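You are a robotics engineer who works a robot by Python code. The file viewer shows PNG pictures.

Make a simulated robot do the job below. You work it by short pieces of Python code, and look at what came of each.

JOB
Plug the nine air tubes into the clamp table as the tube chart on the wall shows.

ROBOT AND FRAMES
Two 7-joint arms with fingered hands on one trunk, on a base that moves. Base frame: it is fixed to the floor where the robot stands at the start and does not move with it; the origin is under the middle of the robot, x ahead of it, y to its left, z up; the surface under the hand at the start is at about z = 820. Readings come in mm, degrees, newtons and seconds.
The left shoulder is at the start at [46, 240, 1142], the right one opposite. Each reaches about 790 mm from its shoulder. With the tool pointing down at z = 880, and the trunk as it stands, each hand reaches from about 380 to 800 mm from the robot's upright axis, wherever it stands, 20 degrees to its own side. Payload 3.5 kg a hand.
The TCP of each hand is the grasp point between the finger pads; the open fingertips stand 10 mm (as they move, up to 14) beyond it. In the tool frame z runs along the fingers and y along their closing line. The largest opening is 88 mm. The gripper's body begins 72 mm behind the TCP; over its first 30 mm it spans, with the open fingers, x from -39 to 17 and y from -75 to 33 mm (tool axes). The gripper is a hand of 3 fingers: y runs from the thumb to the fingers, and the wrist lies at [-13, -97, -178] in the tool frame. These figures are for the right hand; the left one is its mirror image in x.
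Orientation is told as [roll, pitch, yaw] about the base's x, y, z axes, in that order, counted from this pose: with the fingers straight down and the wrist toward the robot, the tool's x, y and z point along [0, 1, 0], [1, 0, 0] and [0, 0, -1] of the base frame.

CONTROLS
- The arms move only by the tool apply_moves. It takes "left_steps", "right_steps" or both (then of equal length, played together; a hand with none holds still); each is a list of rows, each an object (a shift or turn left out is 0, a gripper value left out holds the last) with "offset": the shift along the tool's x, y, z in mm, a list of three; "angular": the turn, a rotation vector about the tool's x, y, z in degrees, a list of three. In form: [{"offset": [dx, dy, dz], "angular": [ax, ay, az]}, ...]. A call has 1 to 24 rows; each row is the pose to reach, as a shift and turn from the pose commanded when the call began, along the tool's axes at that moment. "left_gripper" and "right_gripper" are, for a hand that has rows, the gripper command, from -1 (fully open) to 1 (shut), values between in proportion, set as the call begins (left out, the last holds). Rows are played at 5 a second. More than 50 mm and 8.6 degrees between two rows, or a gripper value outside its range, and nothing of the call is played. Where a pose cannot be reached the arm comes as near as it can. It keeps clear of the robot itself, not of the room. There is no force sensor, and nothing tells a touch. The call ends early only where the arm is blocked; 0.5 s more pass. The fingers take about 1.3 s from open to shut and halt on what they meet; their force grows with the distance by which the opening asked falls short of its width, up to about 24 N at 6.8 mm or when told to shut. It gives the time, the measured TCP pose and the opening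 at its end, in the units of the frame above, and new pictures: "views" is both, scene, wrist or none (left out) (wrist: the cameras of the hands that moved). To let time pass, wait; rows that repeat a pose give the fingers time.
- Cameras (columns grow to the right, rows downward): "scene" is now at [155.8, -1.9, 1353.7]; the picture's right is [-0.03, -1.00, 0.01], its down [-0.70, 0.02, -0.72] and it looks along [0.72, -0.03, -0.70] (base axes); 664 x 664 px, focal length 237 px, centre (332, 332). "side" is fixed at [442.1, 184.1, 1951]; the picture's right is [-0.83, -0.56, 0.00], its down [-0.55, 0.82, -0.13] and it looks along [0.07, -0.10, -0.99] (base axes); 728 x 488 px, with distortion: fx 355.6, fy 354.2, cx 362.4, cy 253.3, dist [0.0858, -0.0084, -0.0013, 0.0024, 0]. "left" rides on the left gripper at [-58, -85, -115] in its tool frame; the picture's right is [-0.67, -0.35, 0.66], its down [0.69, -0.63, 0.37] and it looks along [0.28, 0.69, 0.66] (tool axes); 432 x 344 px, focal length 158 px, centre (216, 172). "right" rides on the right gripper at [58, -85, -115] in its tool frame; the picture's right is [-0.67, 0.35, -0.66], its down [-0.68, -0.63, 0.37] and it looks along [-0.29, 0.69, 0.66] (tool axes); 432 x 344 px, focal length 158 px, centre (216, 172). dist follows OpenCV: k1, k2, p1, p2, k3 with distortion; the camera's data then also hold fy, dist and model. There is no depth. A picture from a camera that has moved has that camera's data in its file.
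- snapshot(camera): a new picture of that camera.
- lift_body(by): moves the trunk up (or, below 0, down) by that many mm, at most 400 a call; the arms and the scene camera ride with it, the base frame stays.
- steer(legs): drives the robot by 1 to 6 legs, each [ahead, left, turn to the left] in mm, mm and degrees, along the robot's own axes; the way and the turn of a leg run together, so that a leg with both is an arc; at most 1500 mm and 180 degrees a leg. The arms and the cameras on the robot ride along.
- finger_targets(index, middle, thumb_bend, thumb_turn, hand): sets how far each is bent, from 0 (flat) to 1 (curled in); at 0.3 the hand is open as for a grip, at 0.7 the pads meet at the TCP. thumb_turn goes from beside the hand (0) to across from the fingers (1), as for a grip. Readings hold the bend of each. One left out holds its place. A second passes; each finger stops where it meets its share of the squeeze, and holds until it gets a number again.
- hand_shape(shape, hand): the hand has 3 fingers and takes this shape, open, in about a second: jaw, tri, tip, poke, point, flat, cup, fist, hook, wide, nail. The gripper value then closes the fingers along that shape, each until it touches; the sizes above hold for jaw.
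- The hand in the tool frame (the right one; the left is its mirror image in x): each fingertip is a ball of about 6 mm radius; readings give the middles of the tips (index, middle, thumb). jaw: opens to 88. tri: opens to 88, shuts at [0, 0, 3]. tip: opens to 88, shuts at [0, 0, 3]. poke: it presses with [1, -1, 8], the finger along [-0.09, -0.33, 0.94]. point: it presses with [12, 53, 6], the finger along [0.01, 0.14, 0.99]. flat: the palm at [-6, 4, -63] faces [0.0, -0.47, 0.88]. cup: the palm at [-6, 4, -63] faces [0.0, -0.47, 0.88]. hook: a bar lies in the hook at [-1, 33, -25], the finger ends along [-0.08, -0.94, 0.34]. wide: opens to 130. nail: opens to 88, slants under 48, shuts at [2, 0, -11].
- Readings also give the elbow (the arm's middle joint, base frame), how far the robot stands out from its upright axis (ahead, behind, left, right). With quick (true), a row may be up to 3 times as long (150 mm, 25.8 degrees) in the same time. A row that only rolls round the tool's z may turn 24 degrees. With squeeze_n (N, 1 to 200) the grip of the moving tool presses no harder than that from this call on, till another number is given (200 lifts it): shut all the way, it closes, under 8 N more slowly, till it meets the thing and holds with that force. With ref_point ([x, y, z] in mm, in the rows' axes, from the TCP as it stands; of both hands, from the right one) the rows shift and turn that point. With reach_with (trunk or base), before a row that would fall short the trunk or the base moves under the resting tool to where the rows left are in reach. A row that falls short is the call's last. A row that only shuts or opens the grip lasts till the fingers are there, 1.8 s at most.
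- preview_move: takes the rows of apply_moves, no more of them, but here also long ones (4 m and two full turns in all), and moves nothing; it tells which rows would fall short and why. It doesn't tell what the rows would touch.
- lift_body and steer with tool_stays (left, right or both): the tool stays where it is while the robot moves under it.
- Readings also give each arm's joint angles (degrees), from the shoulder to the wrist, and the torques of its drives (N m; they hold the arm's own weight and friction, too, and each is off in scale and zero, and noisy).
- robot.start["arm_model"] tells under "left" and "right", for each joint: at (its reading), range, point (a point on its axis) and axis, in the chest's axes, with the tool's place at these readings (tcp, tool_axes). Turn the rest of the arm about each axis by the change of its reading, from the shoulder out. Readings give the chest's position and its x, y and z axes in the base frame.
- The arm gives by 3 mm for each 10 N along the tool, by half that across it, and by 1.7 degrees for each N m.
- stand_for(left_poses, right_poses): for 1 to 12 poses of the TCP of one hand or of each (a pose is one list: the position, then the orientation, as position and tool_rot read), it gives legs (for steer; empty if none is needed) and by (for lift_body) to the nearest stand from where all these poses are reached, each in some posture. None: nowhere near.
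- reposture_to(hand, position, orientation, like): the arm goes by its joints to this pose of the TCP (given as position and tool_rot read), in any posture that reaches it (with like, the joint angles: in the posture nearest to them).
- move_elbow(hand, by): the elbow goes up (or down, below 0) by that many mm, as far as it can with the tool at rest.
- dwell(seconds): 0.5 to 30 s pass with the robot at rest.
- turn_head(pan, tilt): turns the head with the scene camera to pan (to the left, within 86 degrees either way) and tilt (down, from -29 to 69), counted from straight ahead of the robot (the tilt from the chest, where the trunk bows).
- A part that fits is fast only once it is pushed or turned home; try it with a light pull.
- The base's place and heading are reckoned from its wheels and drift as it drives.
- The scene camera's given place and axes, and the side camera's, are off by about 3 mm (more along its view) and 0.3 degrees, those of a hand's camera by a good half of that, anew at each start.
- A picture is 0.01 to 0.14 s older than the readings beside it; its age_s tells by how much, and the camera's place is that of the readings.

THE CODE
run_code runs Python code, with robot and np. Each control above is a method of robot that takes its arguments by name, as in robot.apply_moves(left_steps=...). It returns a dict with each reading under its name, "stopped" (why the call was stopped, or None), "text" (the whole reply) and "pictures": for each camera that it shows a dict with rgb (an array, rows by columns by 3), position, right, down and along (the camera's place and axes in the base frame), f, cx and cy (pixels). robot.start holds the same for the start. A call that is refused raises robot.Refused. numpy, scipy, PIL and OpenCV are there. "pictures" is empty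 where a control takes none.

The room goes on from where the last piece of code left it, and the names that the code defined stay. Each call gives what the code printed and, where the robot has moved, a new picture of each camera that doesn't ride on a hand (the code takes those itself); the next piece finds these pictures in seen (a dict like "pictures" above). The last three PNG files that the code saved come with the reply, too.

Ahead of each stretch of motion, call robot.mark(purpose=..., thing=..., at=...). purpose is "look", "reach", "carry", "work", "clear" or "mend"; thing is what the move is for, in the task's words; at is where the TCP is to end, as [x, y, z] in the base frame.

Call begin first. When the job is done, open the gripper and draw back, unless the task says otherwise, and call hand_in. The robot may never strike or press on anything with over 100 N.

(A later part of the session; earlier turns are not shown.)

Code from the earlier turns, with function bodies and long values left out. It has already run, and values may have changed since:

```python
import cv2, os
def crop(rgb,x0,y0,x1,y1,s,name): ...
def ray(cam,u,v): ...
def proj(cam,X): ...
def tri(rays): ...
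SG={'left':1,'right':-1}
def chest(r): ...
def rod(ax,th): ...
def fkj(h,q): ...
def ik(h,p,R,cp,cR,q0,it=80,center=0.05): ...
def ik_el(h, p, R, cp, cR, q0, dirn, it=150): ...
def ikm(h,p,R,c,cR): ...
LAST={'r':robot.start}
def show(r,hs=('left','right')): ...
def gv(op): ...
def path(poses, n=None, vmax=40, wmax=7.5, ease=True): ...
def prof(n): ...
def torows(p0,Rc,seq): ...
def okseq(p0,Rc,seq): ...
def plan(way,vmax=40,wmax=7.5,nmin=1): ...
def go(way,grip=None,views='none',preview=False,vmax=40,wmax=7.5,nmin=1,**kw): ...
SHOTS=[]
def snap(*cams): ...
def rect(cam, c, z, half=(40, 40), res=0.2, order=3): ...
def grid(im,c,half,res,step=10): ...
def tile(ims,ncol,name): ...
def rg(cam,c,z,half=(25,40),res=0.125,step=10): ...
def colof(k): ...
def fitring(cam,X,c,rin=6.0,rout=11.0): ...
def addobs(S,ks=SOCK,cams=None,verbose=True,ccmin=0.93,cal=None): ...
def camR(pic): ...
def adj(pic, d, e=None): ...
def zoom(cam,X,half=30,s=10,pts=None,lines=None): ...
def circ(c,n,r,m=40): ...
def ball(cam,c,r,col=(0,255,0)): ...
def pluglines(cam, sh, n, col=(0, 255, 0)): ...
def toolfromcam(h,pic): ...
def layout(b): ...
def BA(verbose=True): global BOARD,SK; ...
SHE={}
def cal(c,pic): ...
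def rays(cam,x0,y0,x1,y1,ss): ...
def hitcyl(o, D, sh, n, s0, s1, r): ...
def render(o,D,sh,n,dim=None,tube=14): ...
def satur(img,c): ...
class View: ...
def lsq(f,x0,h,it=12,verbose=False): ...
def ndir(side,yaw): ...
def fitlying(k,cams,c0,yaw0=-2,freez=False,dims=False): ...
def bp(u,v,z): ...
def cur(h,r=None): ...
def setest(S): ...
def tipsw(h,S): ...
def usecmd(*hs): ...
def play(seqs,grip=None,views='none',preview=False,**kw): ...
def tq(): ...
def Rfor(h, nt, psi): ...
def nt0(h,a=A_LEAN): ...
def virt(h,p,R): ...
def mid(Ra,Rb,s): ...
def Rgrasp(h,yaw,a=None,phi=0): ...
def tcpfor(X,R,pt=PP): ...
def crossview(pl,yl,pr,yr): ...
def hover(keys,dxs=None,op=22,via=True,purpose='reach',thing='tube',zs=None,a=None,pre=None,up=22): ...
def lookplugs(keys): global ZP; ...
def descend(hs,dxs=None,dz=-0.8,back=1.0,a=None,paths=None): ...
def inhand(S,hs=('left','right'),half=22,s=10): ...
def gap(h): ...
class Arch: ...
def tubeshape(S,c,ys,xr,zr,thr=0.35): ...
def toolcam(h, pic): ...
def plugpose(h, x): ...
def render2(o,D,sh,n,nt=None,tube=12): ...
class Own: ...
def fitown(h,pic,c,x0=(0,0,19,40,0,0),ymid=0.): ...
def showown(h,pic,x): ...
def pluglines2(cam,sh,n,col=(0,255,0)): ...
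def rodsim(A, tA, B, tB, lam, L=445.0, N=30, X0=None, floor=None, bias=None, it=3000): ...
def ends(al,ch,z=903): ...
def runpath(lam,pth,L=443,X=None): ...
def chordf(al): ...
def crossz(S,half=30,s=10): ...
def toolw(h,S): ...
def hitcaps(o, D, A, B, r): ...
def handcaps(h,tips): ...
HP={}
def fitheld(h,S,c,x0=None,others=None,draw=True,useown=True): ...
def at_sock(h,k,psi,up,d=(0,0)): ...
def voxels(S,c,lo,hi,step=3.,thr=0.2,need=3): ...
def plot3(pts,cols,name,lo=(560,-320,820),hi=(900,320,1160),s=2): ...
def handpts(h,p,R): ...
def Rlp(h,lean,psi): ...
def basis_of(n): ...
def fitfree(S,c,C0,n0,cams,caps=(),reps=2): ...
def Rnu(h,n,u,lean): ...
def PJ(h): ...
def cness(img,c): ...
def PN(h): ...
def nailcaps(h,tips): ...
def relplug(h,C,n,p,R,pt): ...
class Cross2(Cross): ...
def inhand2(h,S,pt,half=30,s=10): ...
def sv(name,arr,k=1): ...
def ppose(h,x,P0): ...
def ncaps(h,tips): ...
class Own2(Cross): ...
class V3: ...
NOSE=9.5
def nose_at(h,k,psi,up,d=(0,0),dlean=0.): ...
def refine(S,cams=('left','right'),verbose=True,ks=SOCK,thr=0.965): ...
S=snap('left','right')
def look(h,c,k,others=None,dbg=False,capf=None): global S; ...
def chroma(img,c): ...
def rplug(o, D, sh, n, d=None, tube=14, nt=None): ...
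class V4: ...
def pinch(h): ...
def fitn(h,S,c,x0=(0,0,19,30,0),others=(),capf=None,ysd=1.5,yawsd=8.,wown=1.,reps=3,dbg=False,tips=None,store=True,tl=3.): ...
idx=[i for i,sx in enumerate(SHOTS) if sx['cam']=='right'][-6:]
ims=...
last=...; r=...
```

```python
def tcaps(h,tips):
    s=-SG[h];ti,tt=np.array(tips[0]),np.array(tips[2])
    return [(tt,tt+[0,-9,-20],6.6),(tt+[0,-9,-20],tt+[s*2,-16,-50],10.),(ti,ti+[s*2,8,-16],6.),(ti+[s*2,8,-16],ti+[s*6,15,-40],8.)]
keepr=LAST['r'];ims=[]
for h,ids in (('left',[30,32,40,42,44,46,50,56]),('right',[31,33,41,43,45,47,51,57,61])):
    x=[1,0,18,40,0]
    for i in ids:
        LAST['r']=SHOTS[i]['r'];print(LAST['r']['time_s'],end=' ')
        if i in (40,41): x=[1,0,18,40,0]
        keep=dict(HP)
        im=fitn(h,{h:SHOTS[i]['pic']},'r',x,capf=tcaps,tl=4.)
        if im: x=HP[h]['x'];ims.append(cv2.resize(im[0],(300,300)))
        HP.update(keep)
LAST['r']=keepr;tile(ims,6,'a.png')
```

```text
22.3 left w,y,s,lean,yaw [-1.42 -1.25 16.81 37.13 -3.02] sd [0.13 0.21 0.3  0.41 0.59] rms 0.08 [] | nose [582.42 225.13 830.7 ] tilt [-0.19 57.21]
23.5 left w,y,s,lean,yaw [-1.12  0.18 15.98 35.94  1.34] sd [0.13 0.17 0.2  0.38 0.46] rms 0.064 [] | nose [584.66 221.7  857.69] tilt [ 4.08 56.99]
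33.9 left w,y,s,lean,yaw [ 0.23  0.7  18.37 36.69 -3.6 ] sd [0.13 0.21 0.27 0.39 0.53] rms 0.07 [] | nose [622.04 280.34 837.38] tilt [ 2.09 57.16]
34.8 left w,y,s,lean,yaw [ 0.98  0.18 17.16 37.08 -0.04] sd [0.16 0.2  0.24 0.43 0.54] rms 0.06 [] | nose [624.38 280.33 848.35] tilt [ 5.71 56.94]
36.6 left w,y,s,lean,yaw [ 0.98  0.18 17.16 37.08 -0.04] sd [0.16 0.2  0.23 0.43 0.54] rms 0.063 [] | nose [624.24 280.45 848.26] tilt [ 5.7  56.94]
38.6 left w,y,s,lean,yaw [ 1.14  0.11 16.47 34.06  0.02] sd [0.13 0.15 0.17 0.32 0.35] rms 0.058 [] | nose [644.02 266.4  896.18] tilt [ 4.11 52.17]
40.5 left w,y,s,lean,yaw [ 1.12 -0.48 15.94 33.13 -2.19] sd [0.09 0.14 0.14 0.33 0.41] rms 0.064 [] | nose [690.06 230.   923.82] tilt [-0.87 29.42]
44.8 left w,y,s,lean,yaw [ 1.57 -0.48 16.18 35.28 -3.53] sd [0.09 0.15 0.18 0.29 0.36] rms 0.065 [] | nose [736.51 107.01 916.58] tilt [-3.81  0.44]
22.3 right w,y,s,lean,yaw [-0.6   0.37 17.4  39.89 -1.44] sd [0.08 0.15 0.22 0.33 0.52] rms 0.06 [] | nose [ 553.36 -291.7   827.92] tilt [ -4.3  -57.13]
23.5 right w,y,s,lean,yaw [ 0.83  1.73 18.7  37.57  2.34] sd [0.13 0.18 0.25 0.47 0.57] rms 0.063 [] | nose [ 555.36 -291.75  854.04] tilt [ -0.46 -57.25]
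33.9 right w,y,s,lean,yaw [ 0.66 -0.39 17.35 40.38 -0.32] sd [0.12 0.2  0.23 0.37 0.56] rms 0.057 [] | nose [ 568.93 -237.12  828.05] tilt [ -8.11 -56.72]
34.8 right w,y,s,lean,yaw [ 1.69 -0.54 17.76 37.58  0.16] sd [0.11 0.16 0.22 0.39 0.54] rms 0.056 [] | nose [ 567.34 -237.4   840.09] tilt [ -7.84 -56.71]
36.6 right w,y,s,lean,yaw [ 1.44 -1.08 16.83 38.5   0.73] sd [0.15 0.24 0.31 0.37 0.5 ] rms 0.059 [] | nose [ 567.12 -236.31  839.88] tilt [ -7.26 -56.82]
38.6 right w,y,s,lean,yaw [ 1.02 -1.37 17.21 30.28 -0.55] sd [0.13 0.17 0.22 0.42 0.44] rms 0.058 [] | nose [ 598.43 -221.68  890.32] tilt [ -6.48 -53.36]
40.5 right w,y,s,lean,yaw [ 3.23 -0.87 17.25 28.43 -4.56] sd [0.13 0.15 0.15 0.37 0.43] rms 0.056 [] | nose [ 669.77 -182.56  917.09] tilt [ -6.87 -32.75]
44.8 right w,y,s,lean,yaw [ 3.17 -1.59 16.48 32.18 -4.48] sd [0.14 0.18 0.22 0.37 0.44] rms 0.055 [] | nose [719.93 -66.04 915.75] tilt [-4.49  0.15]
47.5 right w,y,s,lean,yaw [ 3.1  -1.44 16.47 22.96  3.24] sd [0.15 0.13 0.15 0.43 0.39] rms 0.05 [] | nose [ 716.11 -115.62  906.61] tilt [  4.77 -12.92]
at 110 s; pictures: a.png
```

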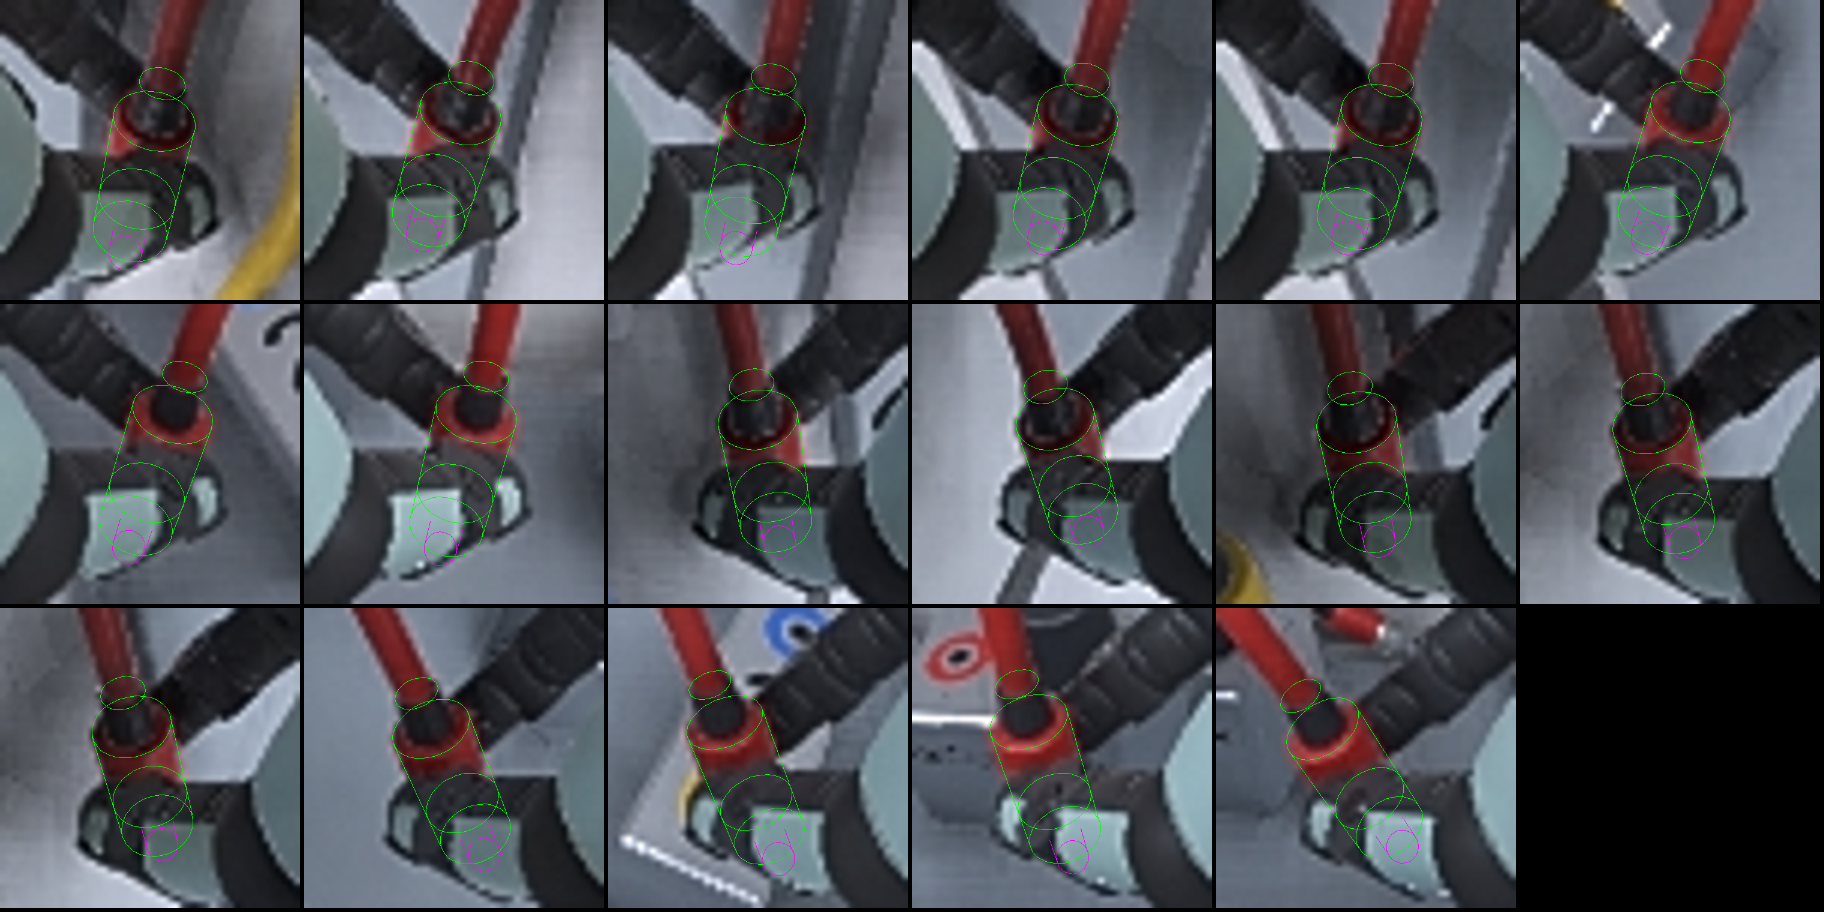

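```python
r=robot.snapshot(camera='right');print(r.keys())
S=snap('right','left','scene','side');refine(S)
pR,RR=toolw('right',S)
def fitfree(S,c,C0,n0,cams,caps=(),reps=3,tl=3.,dbg=False,prior=None):
    C=np.array(C0,float);n=np.array(n0,float);n/=np.linalg.norm(n)
    for rep in range(reps):
        a,b=basis_of(n);Vs={o:V4(cal(o,S[o]),c,C+17.3*n,n,caps,tubelen=tl) for o in cams};Vs={o:v for o,v in Vs.items() if v.ok}
        if not Vs: print('not seen');return C,n,[]
        if rep:
            for v in Vs.values(): v.rew(C+17.3*n,n)
        def un(x):
            m=n+np.radians(x[3])*a+np.radians(x[4])*b;m/=np.linalg.norm(m);return C+x[:3],m
        def f(x):
            Cc,m=un(x);return np.concatenate([v.res(Cc+17.3*m,m) for v in Vs.values()]+([prior(Cc,m)] if prior else []))
        x,r,sd=lsq(f,np.zeros(5),[.25,.25,.25,1.,1.],it=12);C,n=un(x)
    with np.printoptions(precision=2): print('centre',C,'dir',n,'nose',C+(17.3+NOSE)*n,'sd',sd[:5],'rms',np.sqrt((r**2).mean()).round(3),list(Vs))
    ims=[]
    for o,v in Vs.items():
        hf=25 if o in SG else 12;ims.append(zoom(v.cam,C,hf,250//hf,lines=pluglines2(v.cam,C+17.3*n,n)))
    if dbg: ims+=[v.pic(C+17.3*n,n,k=11) for v in Vs.values()]
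    return C,n,ims
cr=cal('right',S['right']);cl_=cal('left',S['left'])
cam=toolcam('right',S['right']);c0=proj(cam,PN('right'))[0];print(c0)
tile([zoom(cam,PN('right'),30,12),zoom(cl_,pR+RR@PN('right'),30,12)],2,'a.png');print(proj(cl_,pR+RR@PN('right')))
```

```text
dict_keys(['stopped', 'text', 'taken', 'pictures'])
left no rings
right rings ['1b', '2b', '2y', '3b', 'R', 'Db', 'Cy', 'Dy'] e [ 0.18  0.76  0.65  0.05 -0.11 -0.05] rms 0.02
[215.4 198.6]
[[280.3 255.6]]
at 110 s; pictures: a.png
```

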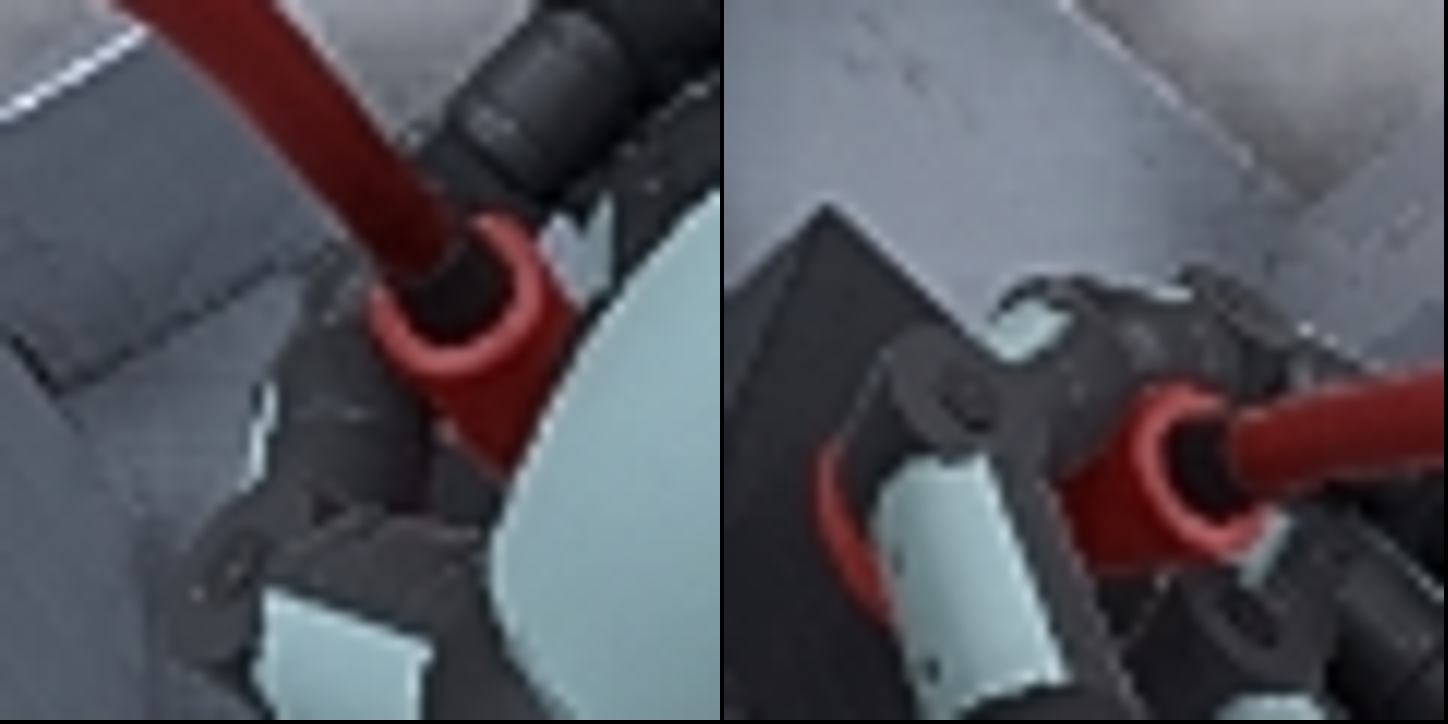

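```python
SHE[id(S['left'])]=SHE[id(SHOTS[125]['pic'])];cl_=cal('left',S['left'])
top,e=tri([ray(cr,185+455/12,168+292/12),ray(cl_,250+(1212-724)/12,225+470/12)]);print(top,e)
capsR=[(pR+RR@A,pR+RR@B,rr) for A,B,rr in [(np.array([1,-8,-12.]),np.array([1,-26,-16.]),6.5),(np.array([1,-28,-18.]),np.array([1,-33,-45.]),10.),(np.array([2,-33,-45.]),np.array([0,-25,-80.]),14.)]]
C,n,ims=fitfree(S,'r',top+[0,0,-9],[0.2,0,-1],['right','left'],capsR,dbg=True);tile(ims,2,'a.png')
print('in tool',RR.T@(C-pR),RR.T@n)
```

```text
[666.7  87.1 903.1] [np.float64(0.11475165566952655), np.float64(0.11475165566957247)]
centre [671.84  86.83 894.76] dir [ 0.46 -0.04 -0.89] nose [684.09  85.68 870.96] sd [0.07 0.03 0.05 0.13 0.2 ] rms 0.062 ['right', 'left']
in tool [ -1.8   0.5 -21.6] [-0.8  0.3  0.4]
at 110 s; pictures: a.png
```

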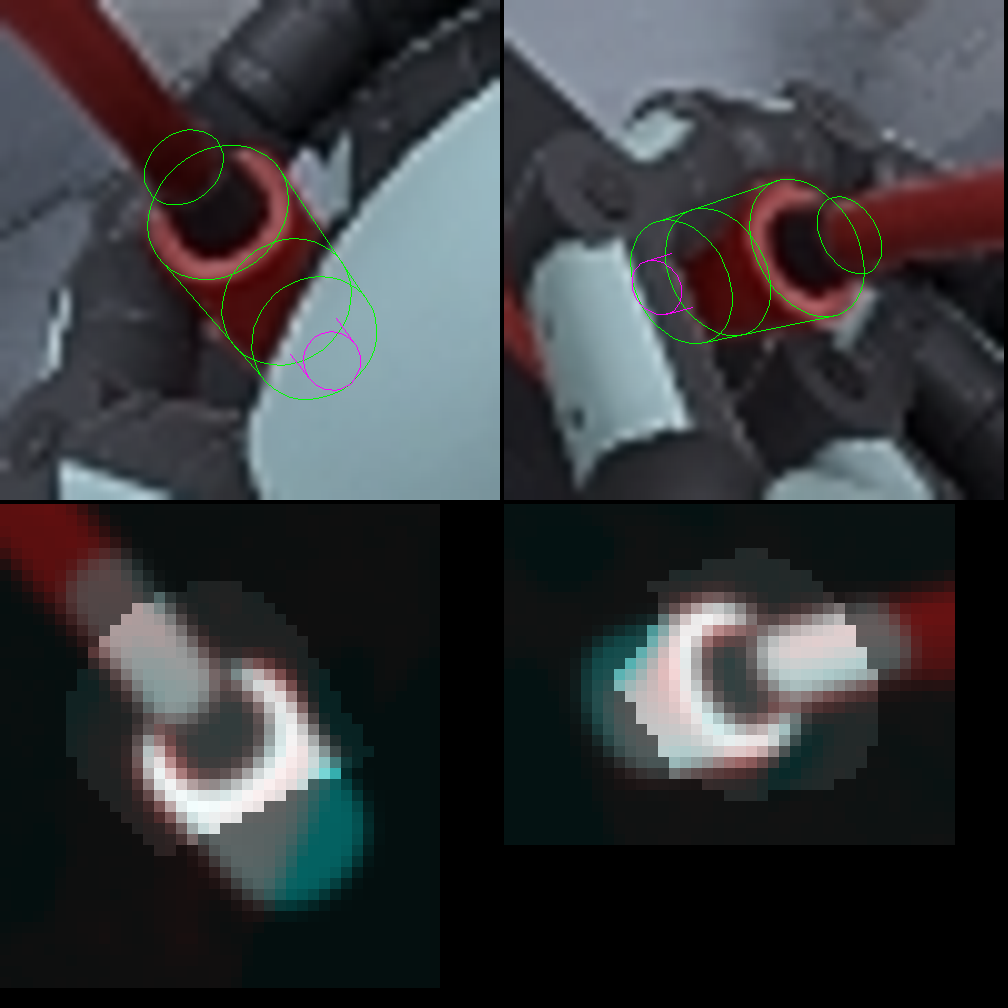

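```python
setest(S);p0,Rc=cur('right');Wd=Rc@ppose('right',[0,0,0,12,0],np.zeros(3))[2];print(Wd)
seq=[(p0,Rc),(p0,Rc),(p0-3*Wd+[0,0,1],Rc),(p0-7*Wd+[0,0,2],Rc)]
robot.mark(purpose='mend',thing='red tube, plug that slipped in the fingers',at=[float(x) for x in seq[-1][0]])
r=play({'right':seq},grip={'right':gv(20)});show(r,['right']);tq()
```

```text
[ 0.6  0.8 -0. ]
t 111.6 stopped None chest [62.1, 1.0, 1144.1]
right [679.9, 98.2, 893.4] [77.7, -5.3, -38.5] open 21.1 tips [[2.3, 16.4, -11.1], [-7.5, -3.3, -39.8], [2.0, -17.0, -12.2]] elb [309.8, -203.3, 913.1] q [47.7, 3.1, -44.5, 70.8, -33.0, -48.9, 167.3]
torques {'left': [6.6, 1.81, 2.03, 5.29, -0.39, 0.25, -0.2], 'right': [11.92, -1.78, 2.95, 4.95, -0.43, 0.14, 0.02]}
at 112 s; pictures: scene, side
```

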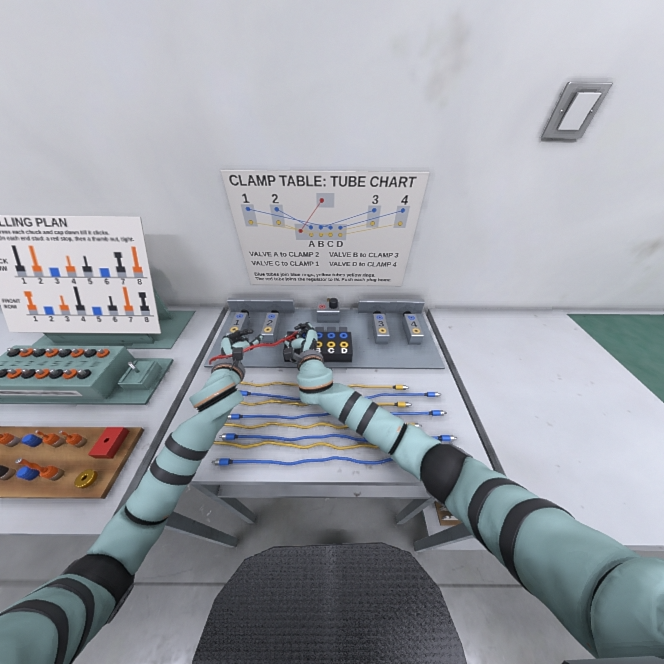

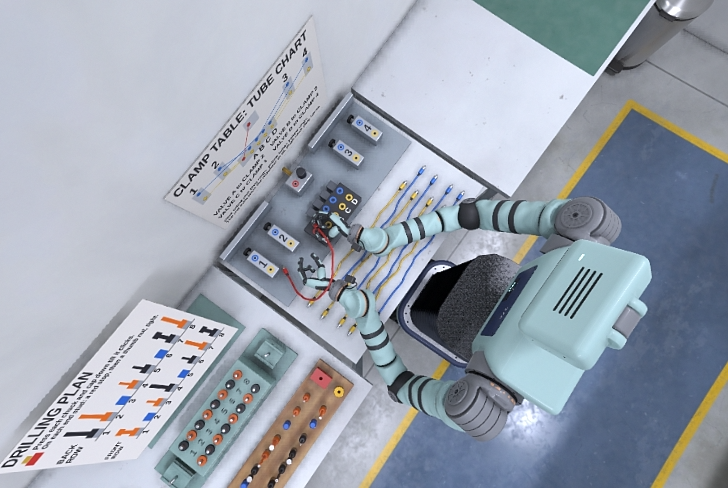

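```python
S=snap('right','left','scene','side');refine(S)
pR,RR=toolw('right',S);cr=cal('right',S['right']);cl_=cal('left',S['left'])
tile([zoom(cr,C,40,9),zoom(cl_,C,40,9)],2,'a.png');sv('b.png',np.hstack([S['left']['rgb'],S['right']['rgb']]),1.8)
print(proj(cr,C),proj(cl_,C))
```

```text
left rings ['2b', 'R'] e [ 0.39 -1.39 -0.37 -0.    0.03 -0.03] rms 0.02
right rings ['1b', '2b', '3b', 'R', 'Db', 'Dy'] e [ 0.51  0.26 -0.12  0.01  0.01 -0.07] rms 0.03
[[220.7 199.5]] [[285.7 264.9]]
at 112 s; pictures: a.png, b.png
```

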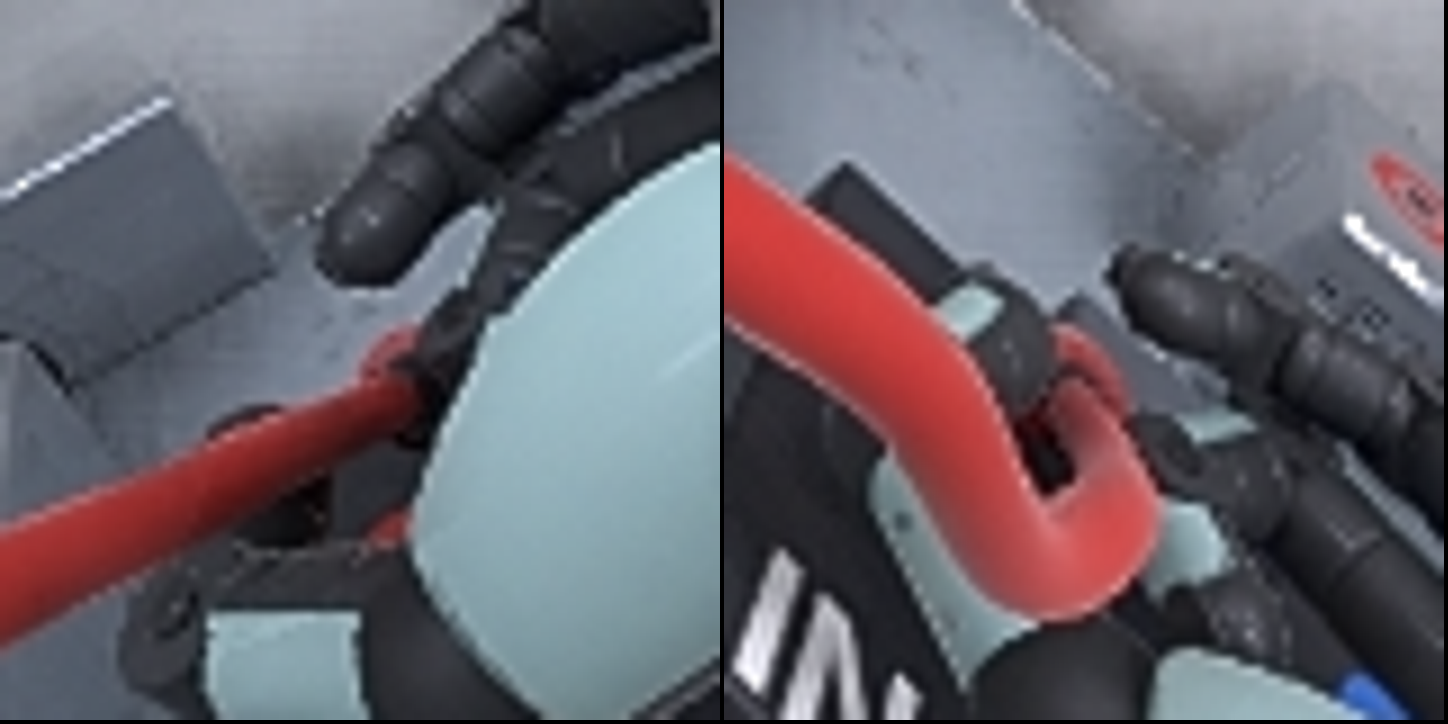

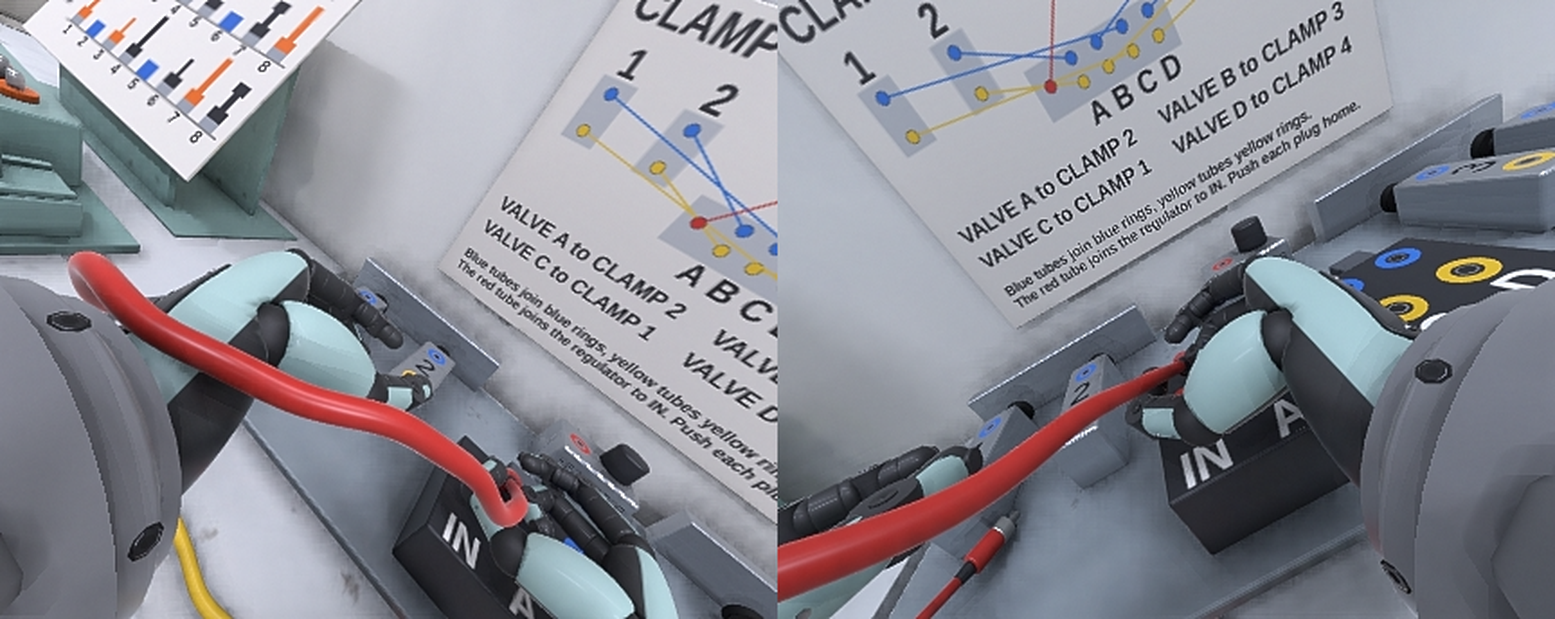

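```python
setest(S);pr0,Rr0=cur('right');pl0,Rl0=cur('left')
Rr1=Rgrasp('right',50,25);pr1=np.array([690,50,965.])
Rl1=Rgrasp('left',50,2);pl1=np.array([520,255,892.])
apex=np.array([0,-20,-100.]);a0=pl0+Rl0@apex;a1=pl1+Rl1@apex;print(a0,a1)
wl=[]
for s in (.25,.5,.75,1.):
    Rm=mid(Rl0,Rl1,s);wl.append((a0+(a1-a0)*s-Rm@apex,Rm))
way={'right':[(pr0-28*Wd+[0,0,4],Rr0),(pr0-40*Wd+[5,-15,40],mid(Rr0,Rr1,.25)),(pr1,Rr1)],'left':wl}
t=go(way,preview=True)['text'];print(t[:300])
sq=plan(way);print(len(sq['left']));print(np.array([p for p,R in sq['left']]).round().tolist())
```

```text
[545.1 217.8 950.4] [509.8 237.4 991.9]
every row is in reach
left fingertips at the last pose, as now bent (base frame): [[530.0, 268.0, 889.0], [512.0, 257.0, 933.0], [508.0, 242.0, 889.0]]
right fingertips at the last pose, as now bent (base frame): [[694.0, 67.0, 973.0], [679.0, 55.0, 1003.0], [674.0, 42.0, 974.0]]
19
[[634.0, 180.0, 923.0], [629.0, 182.0, 918.0], [625.0, 184.0, 913.0], [620.0, 187.0, 909.0], [615.0, 190.0, 905.0], [609.0, 194.0, 901.0], [603.0, 198.0, 898.0], [597.0, 202.0, 895.0], [590.0, 206.0, 892.0], [583.0, 211.0, 890.0], [576.0, 216.0, 889.0], [569.0, 221.0, 887.0], [561.0, 226.0, 887.0], [553.0, 231.0, 886.0], [546.0, 237.0, 887.0], [538.0, 242.0, 888.0], [530.0, 248.0, 889.0], [523.0, 253.0, 891.0], [520.0, 255.0, 892.0]]
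at 112 s; pictures: scene, side
```

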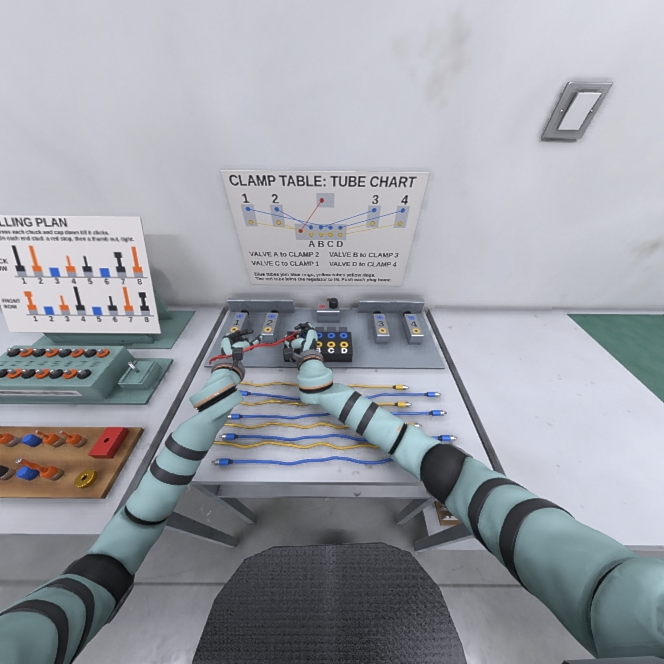

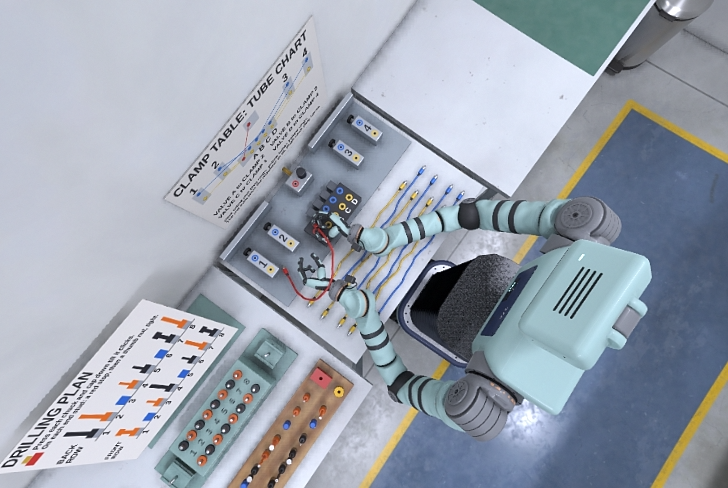

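```python
Rr1=Rgrasp('right',30,20);pr1=np.array([680,45,960.])
way={'right':[(pr0-28*Wd+[0,0,4],Rr0),(pr0-38*Wd+[5,-15,35],mid(Rr0,Rr1,.25)),(pr1,Rr1)],'left':wl}
robot.mark(purpose='mend',thing='red tube, let it lie free',at=[float(x) for x in pr1])
r=go(way,grip={'right':gv(30)});show(r);tq()
```

```text
t 115.5 stopped None chest [63.2, 0.9, 1143.5]
left [519.3, 256.0, 891.4] [1.8, 0.1, 50.0] open 21.7 tips [[-0.2, 17.1, 3.2], [7.6, -3.9, -39.9], [0.0, -17.0, 3.1]] elb [250.9, 235.5, 871.3] q [31.6, 3.1, -2.2, 118.5, 41.9, -163.3, 113.2]
right [679.6, 46.5, 960.5] [-19.9, 0.2, 30.5] open 30.4 tips [[1.4, 20.9, -10.3], [-7.5, -3.3, -39.8], [0.8, -22.0, -11.5]] elb [421.7, -211.1, 1136.5] q [93.7, 19.2, -70.7, 66.1, 72.2, -83.3, 58.6]
torques {'left': [7.91, -0.17, -0.18, 4.72, -0.38, -0.22, -0.17], 'right': [16.09, 4.48, 5.92, 0.48, -0.26, 0.17, 0.0]}
at 116 s; pictures: scene, side
```

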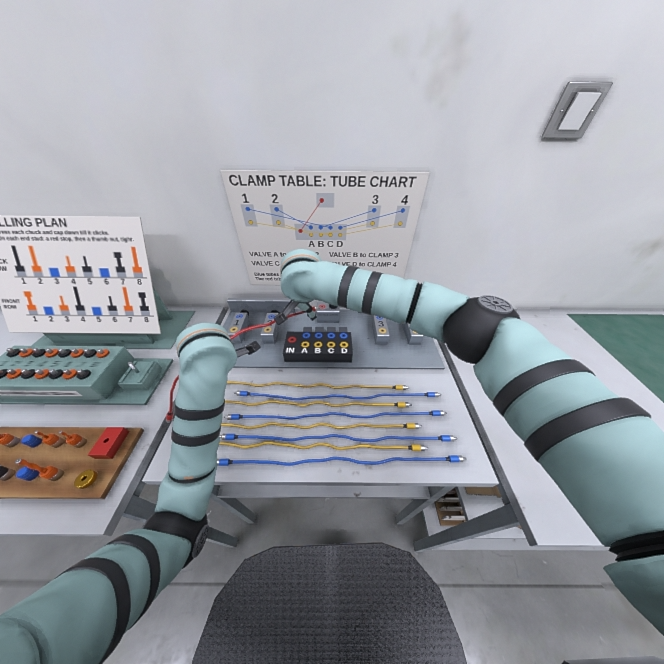

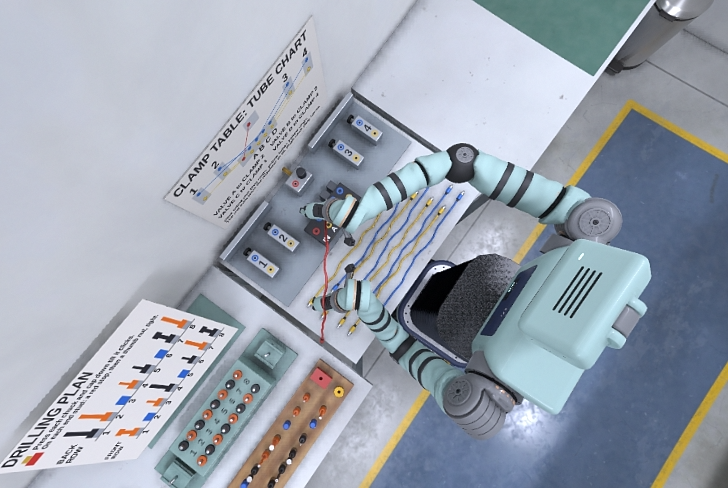

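```python
S=snap('right','left','scene','side');refine(S)
sv('b.png',np.hstack([S['left']['rgb'],S['right']['rgb']]),1.8)
crop(S['side']['rgb'],230,150,400,340,6,'a.png')
crop(S['scene']['rgb'],190,290,380,410,6,'c.png')
```

```text
left rings ['1y'] e [-0.59  0.26 -0.29 -0.01  0.03  0.02] rms 0.01
right rings ['1b', '1y', '2b', '2y', '3b', 'R', 'Ab', 'Bb', 'Cb', 'Db', 'Ay', 'By', 'Cy', 'Dy'] e [-0.32 -0.46 -0.68  0.1   0.05 -0.07] rms 0.03
at 121 s; pictures: b.png, a.png, c.png
```

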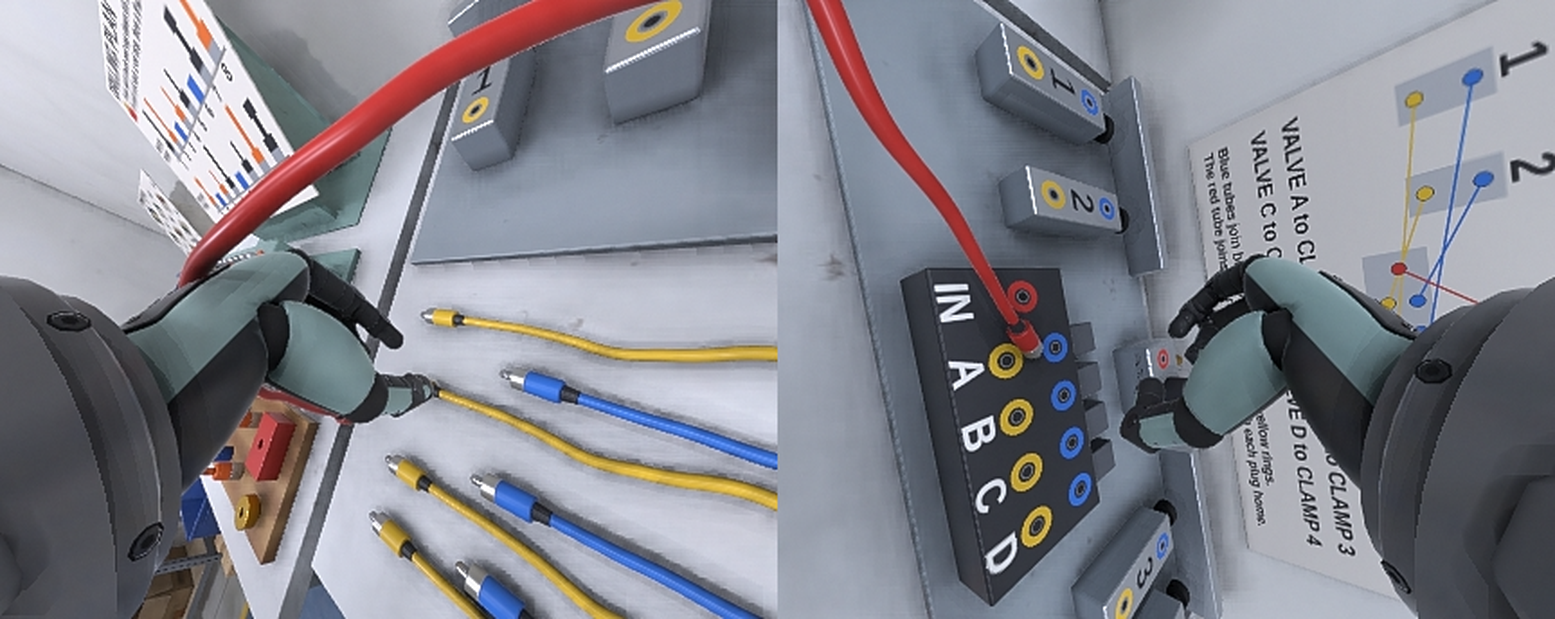

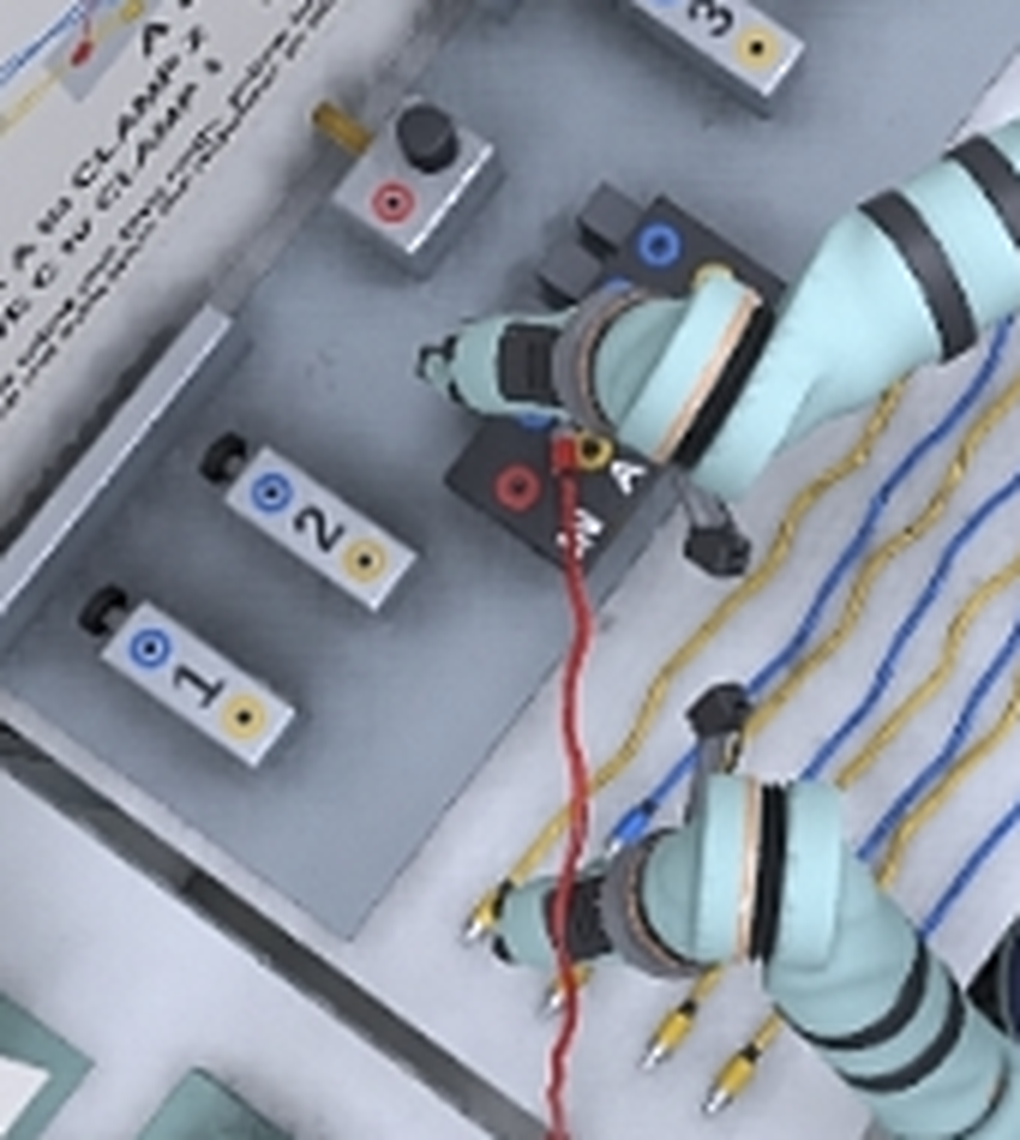

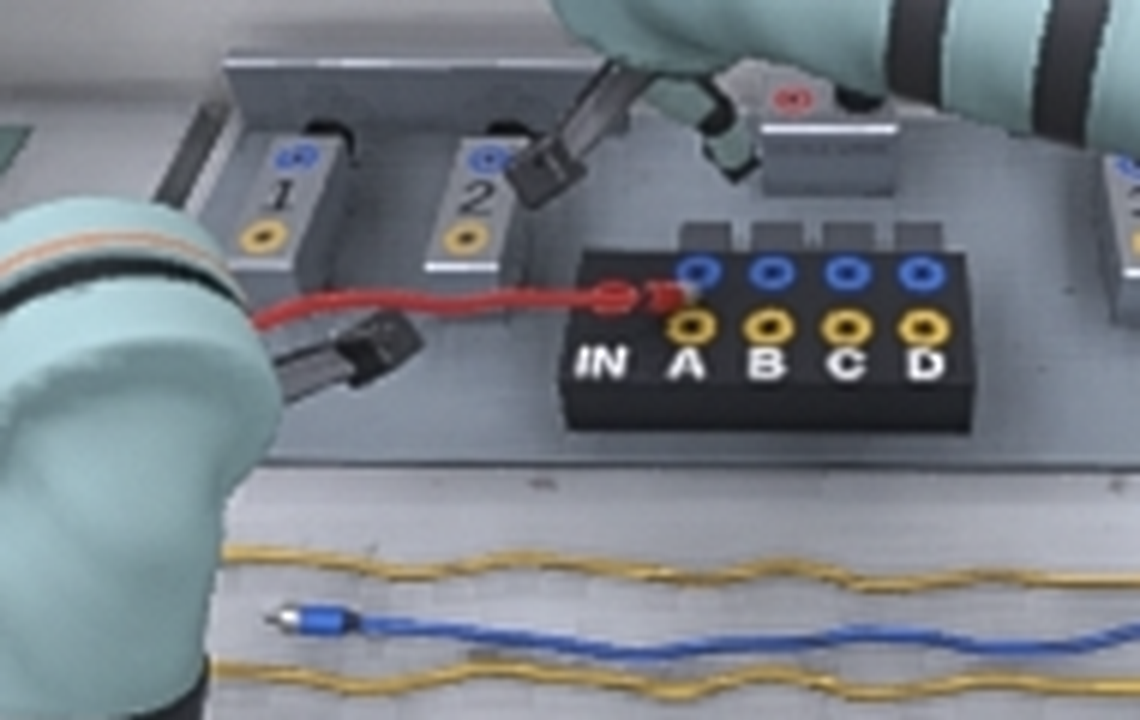

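```python
cr=cal('right',S['right']);cs=cal('scene',S['scene']);cd=cal('side',S['side'])
c0,e=tri([ray(cr,(1022-778)/1.8,335/1.8),ray(cs,190+665/6,290+297/6),ray(cd,230+563/6,150+456/6)]);print(c0,e)
C,n,ims=fitfree(S,'r',c0,[0.55,-0.78,-0.3],['right','scene','side'],dbg=True);tile(ims,3,'a.png')
g,cnt=voxels(S,'r',(380,40,800),(720,480,1080),step=3.,thr=.22,need=3)
pL,RL=toolw('left',S);pR,RR=toolw('right',S)
plot3([g,g[cnt==4],handpts('left',pL,RL),handpts('right',pR,RR)],['pink','red','green','blue'],'b.png',lo=(380,-100,800),hi=(860,480,1100),s=1.3)
crop(S['side']['rgb'],280,290,380,390,8,'c.png')
```

```text
[661.4  69.  880. ] [np.float64(1.7320107110790404), np.float64(1.4078418310964786), np.float64(0.3389219790682133)]
centre [658.11  69.98 885.4 ] dir [ 0.56 -0.62 -0.55] nose [672.99  53.36 870.55] sd [0.13 0.04 0.2  0.21 0.11] rms 0.059 ['right', 'scene', 'side']
at 121 s; pictures: a.png, b.png, c.png
```

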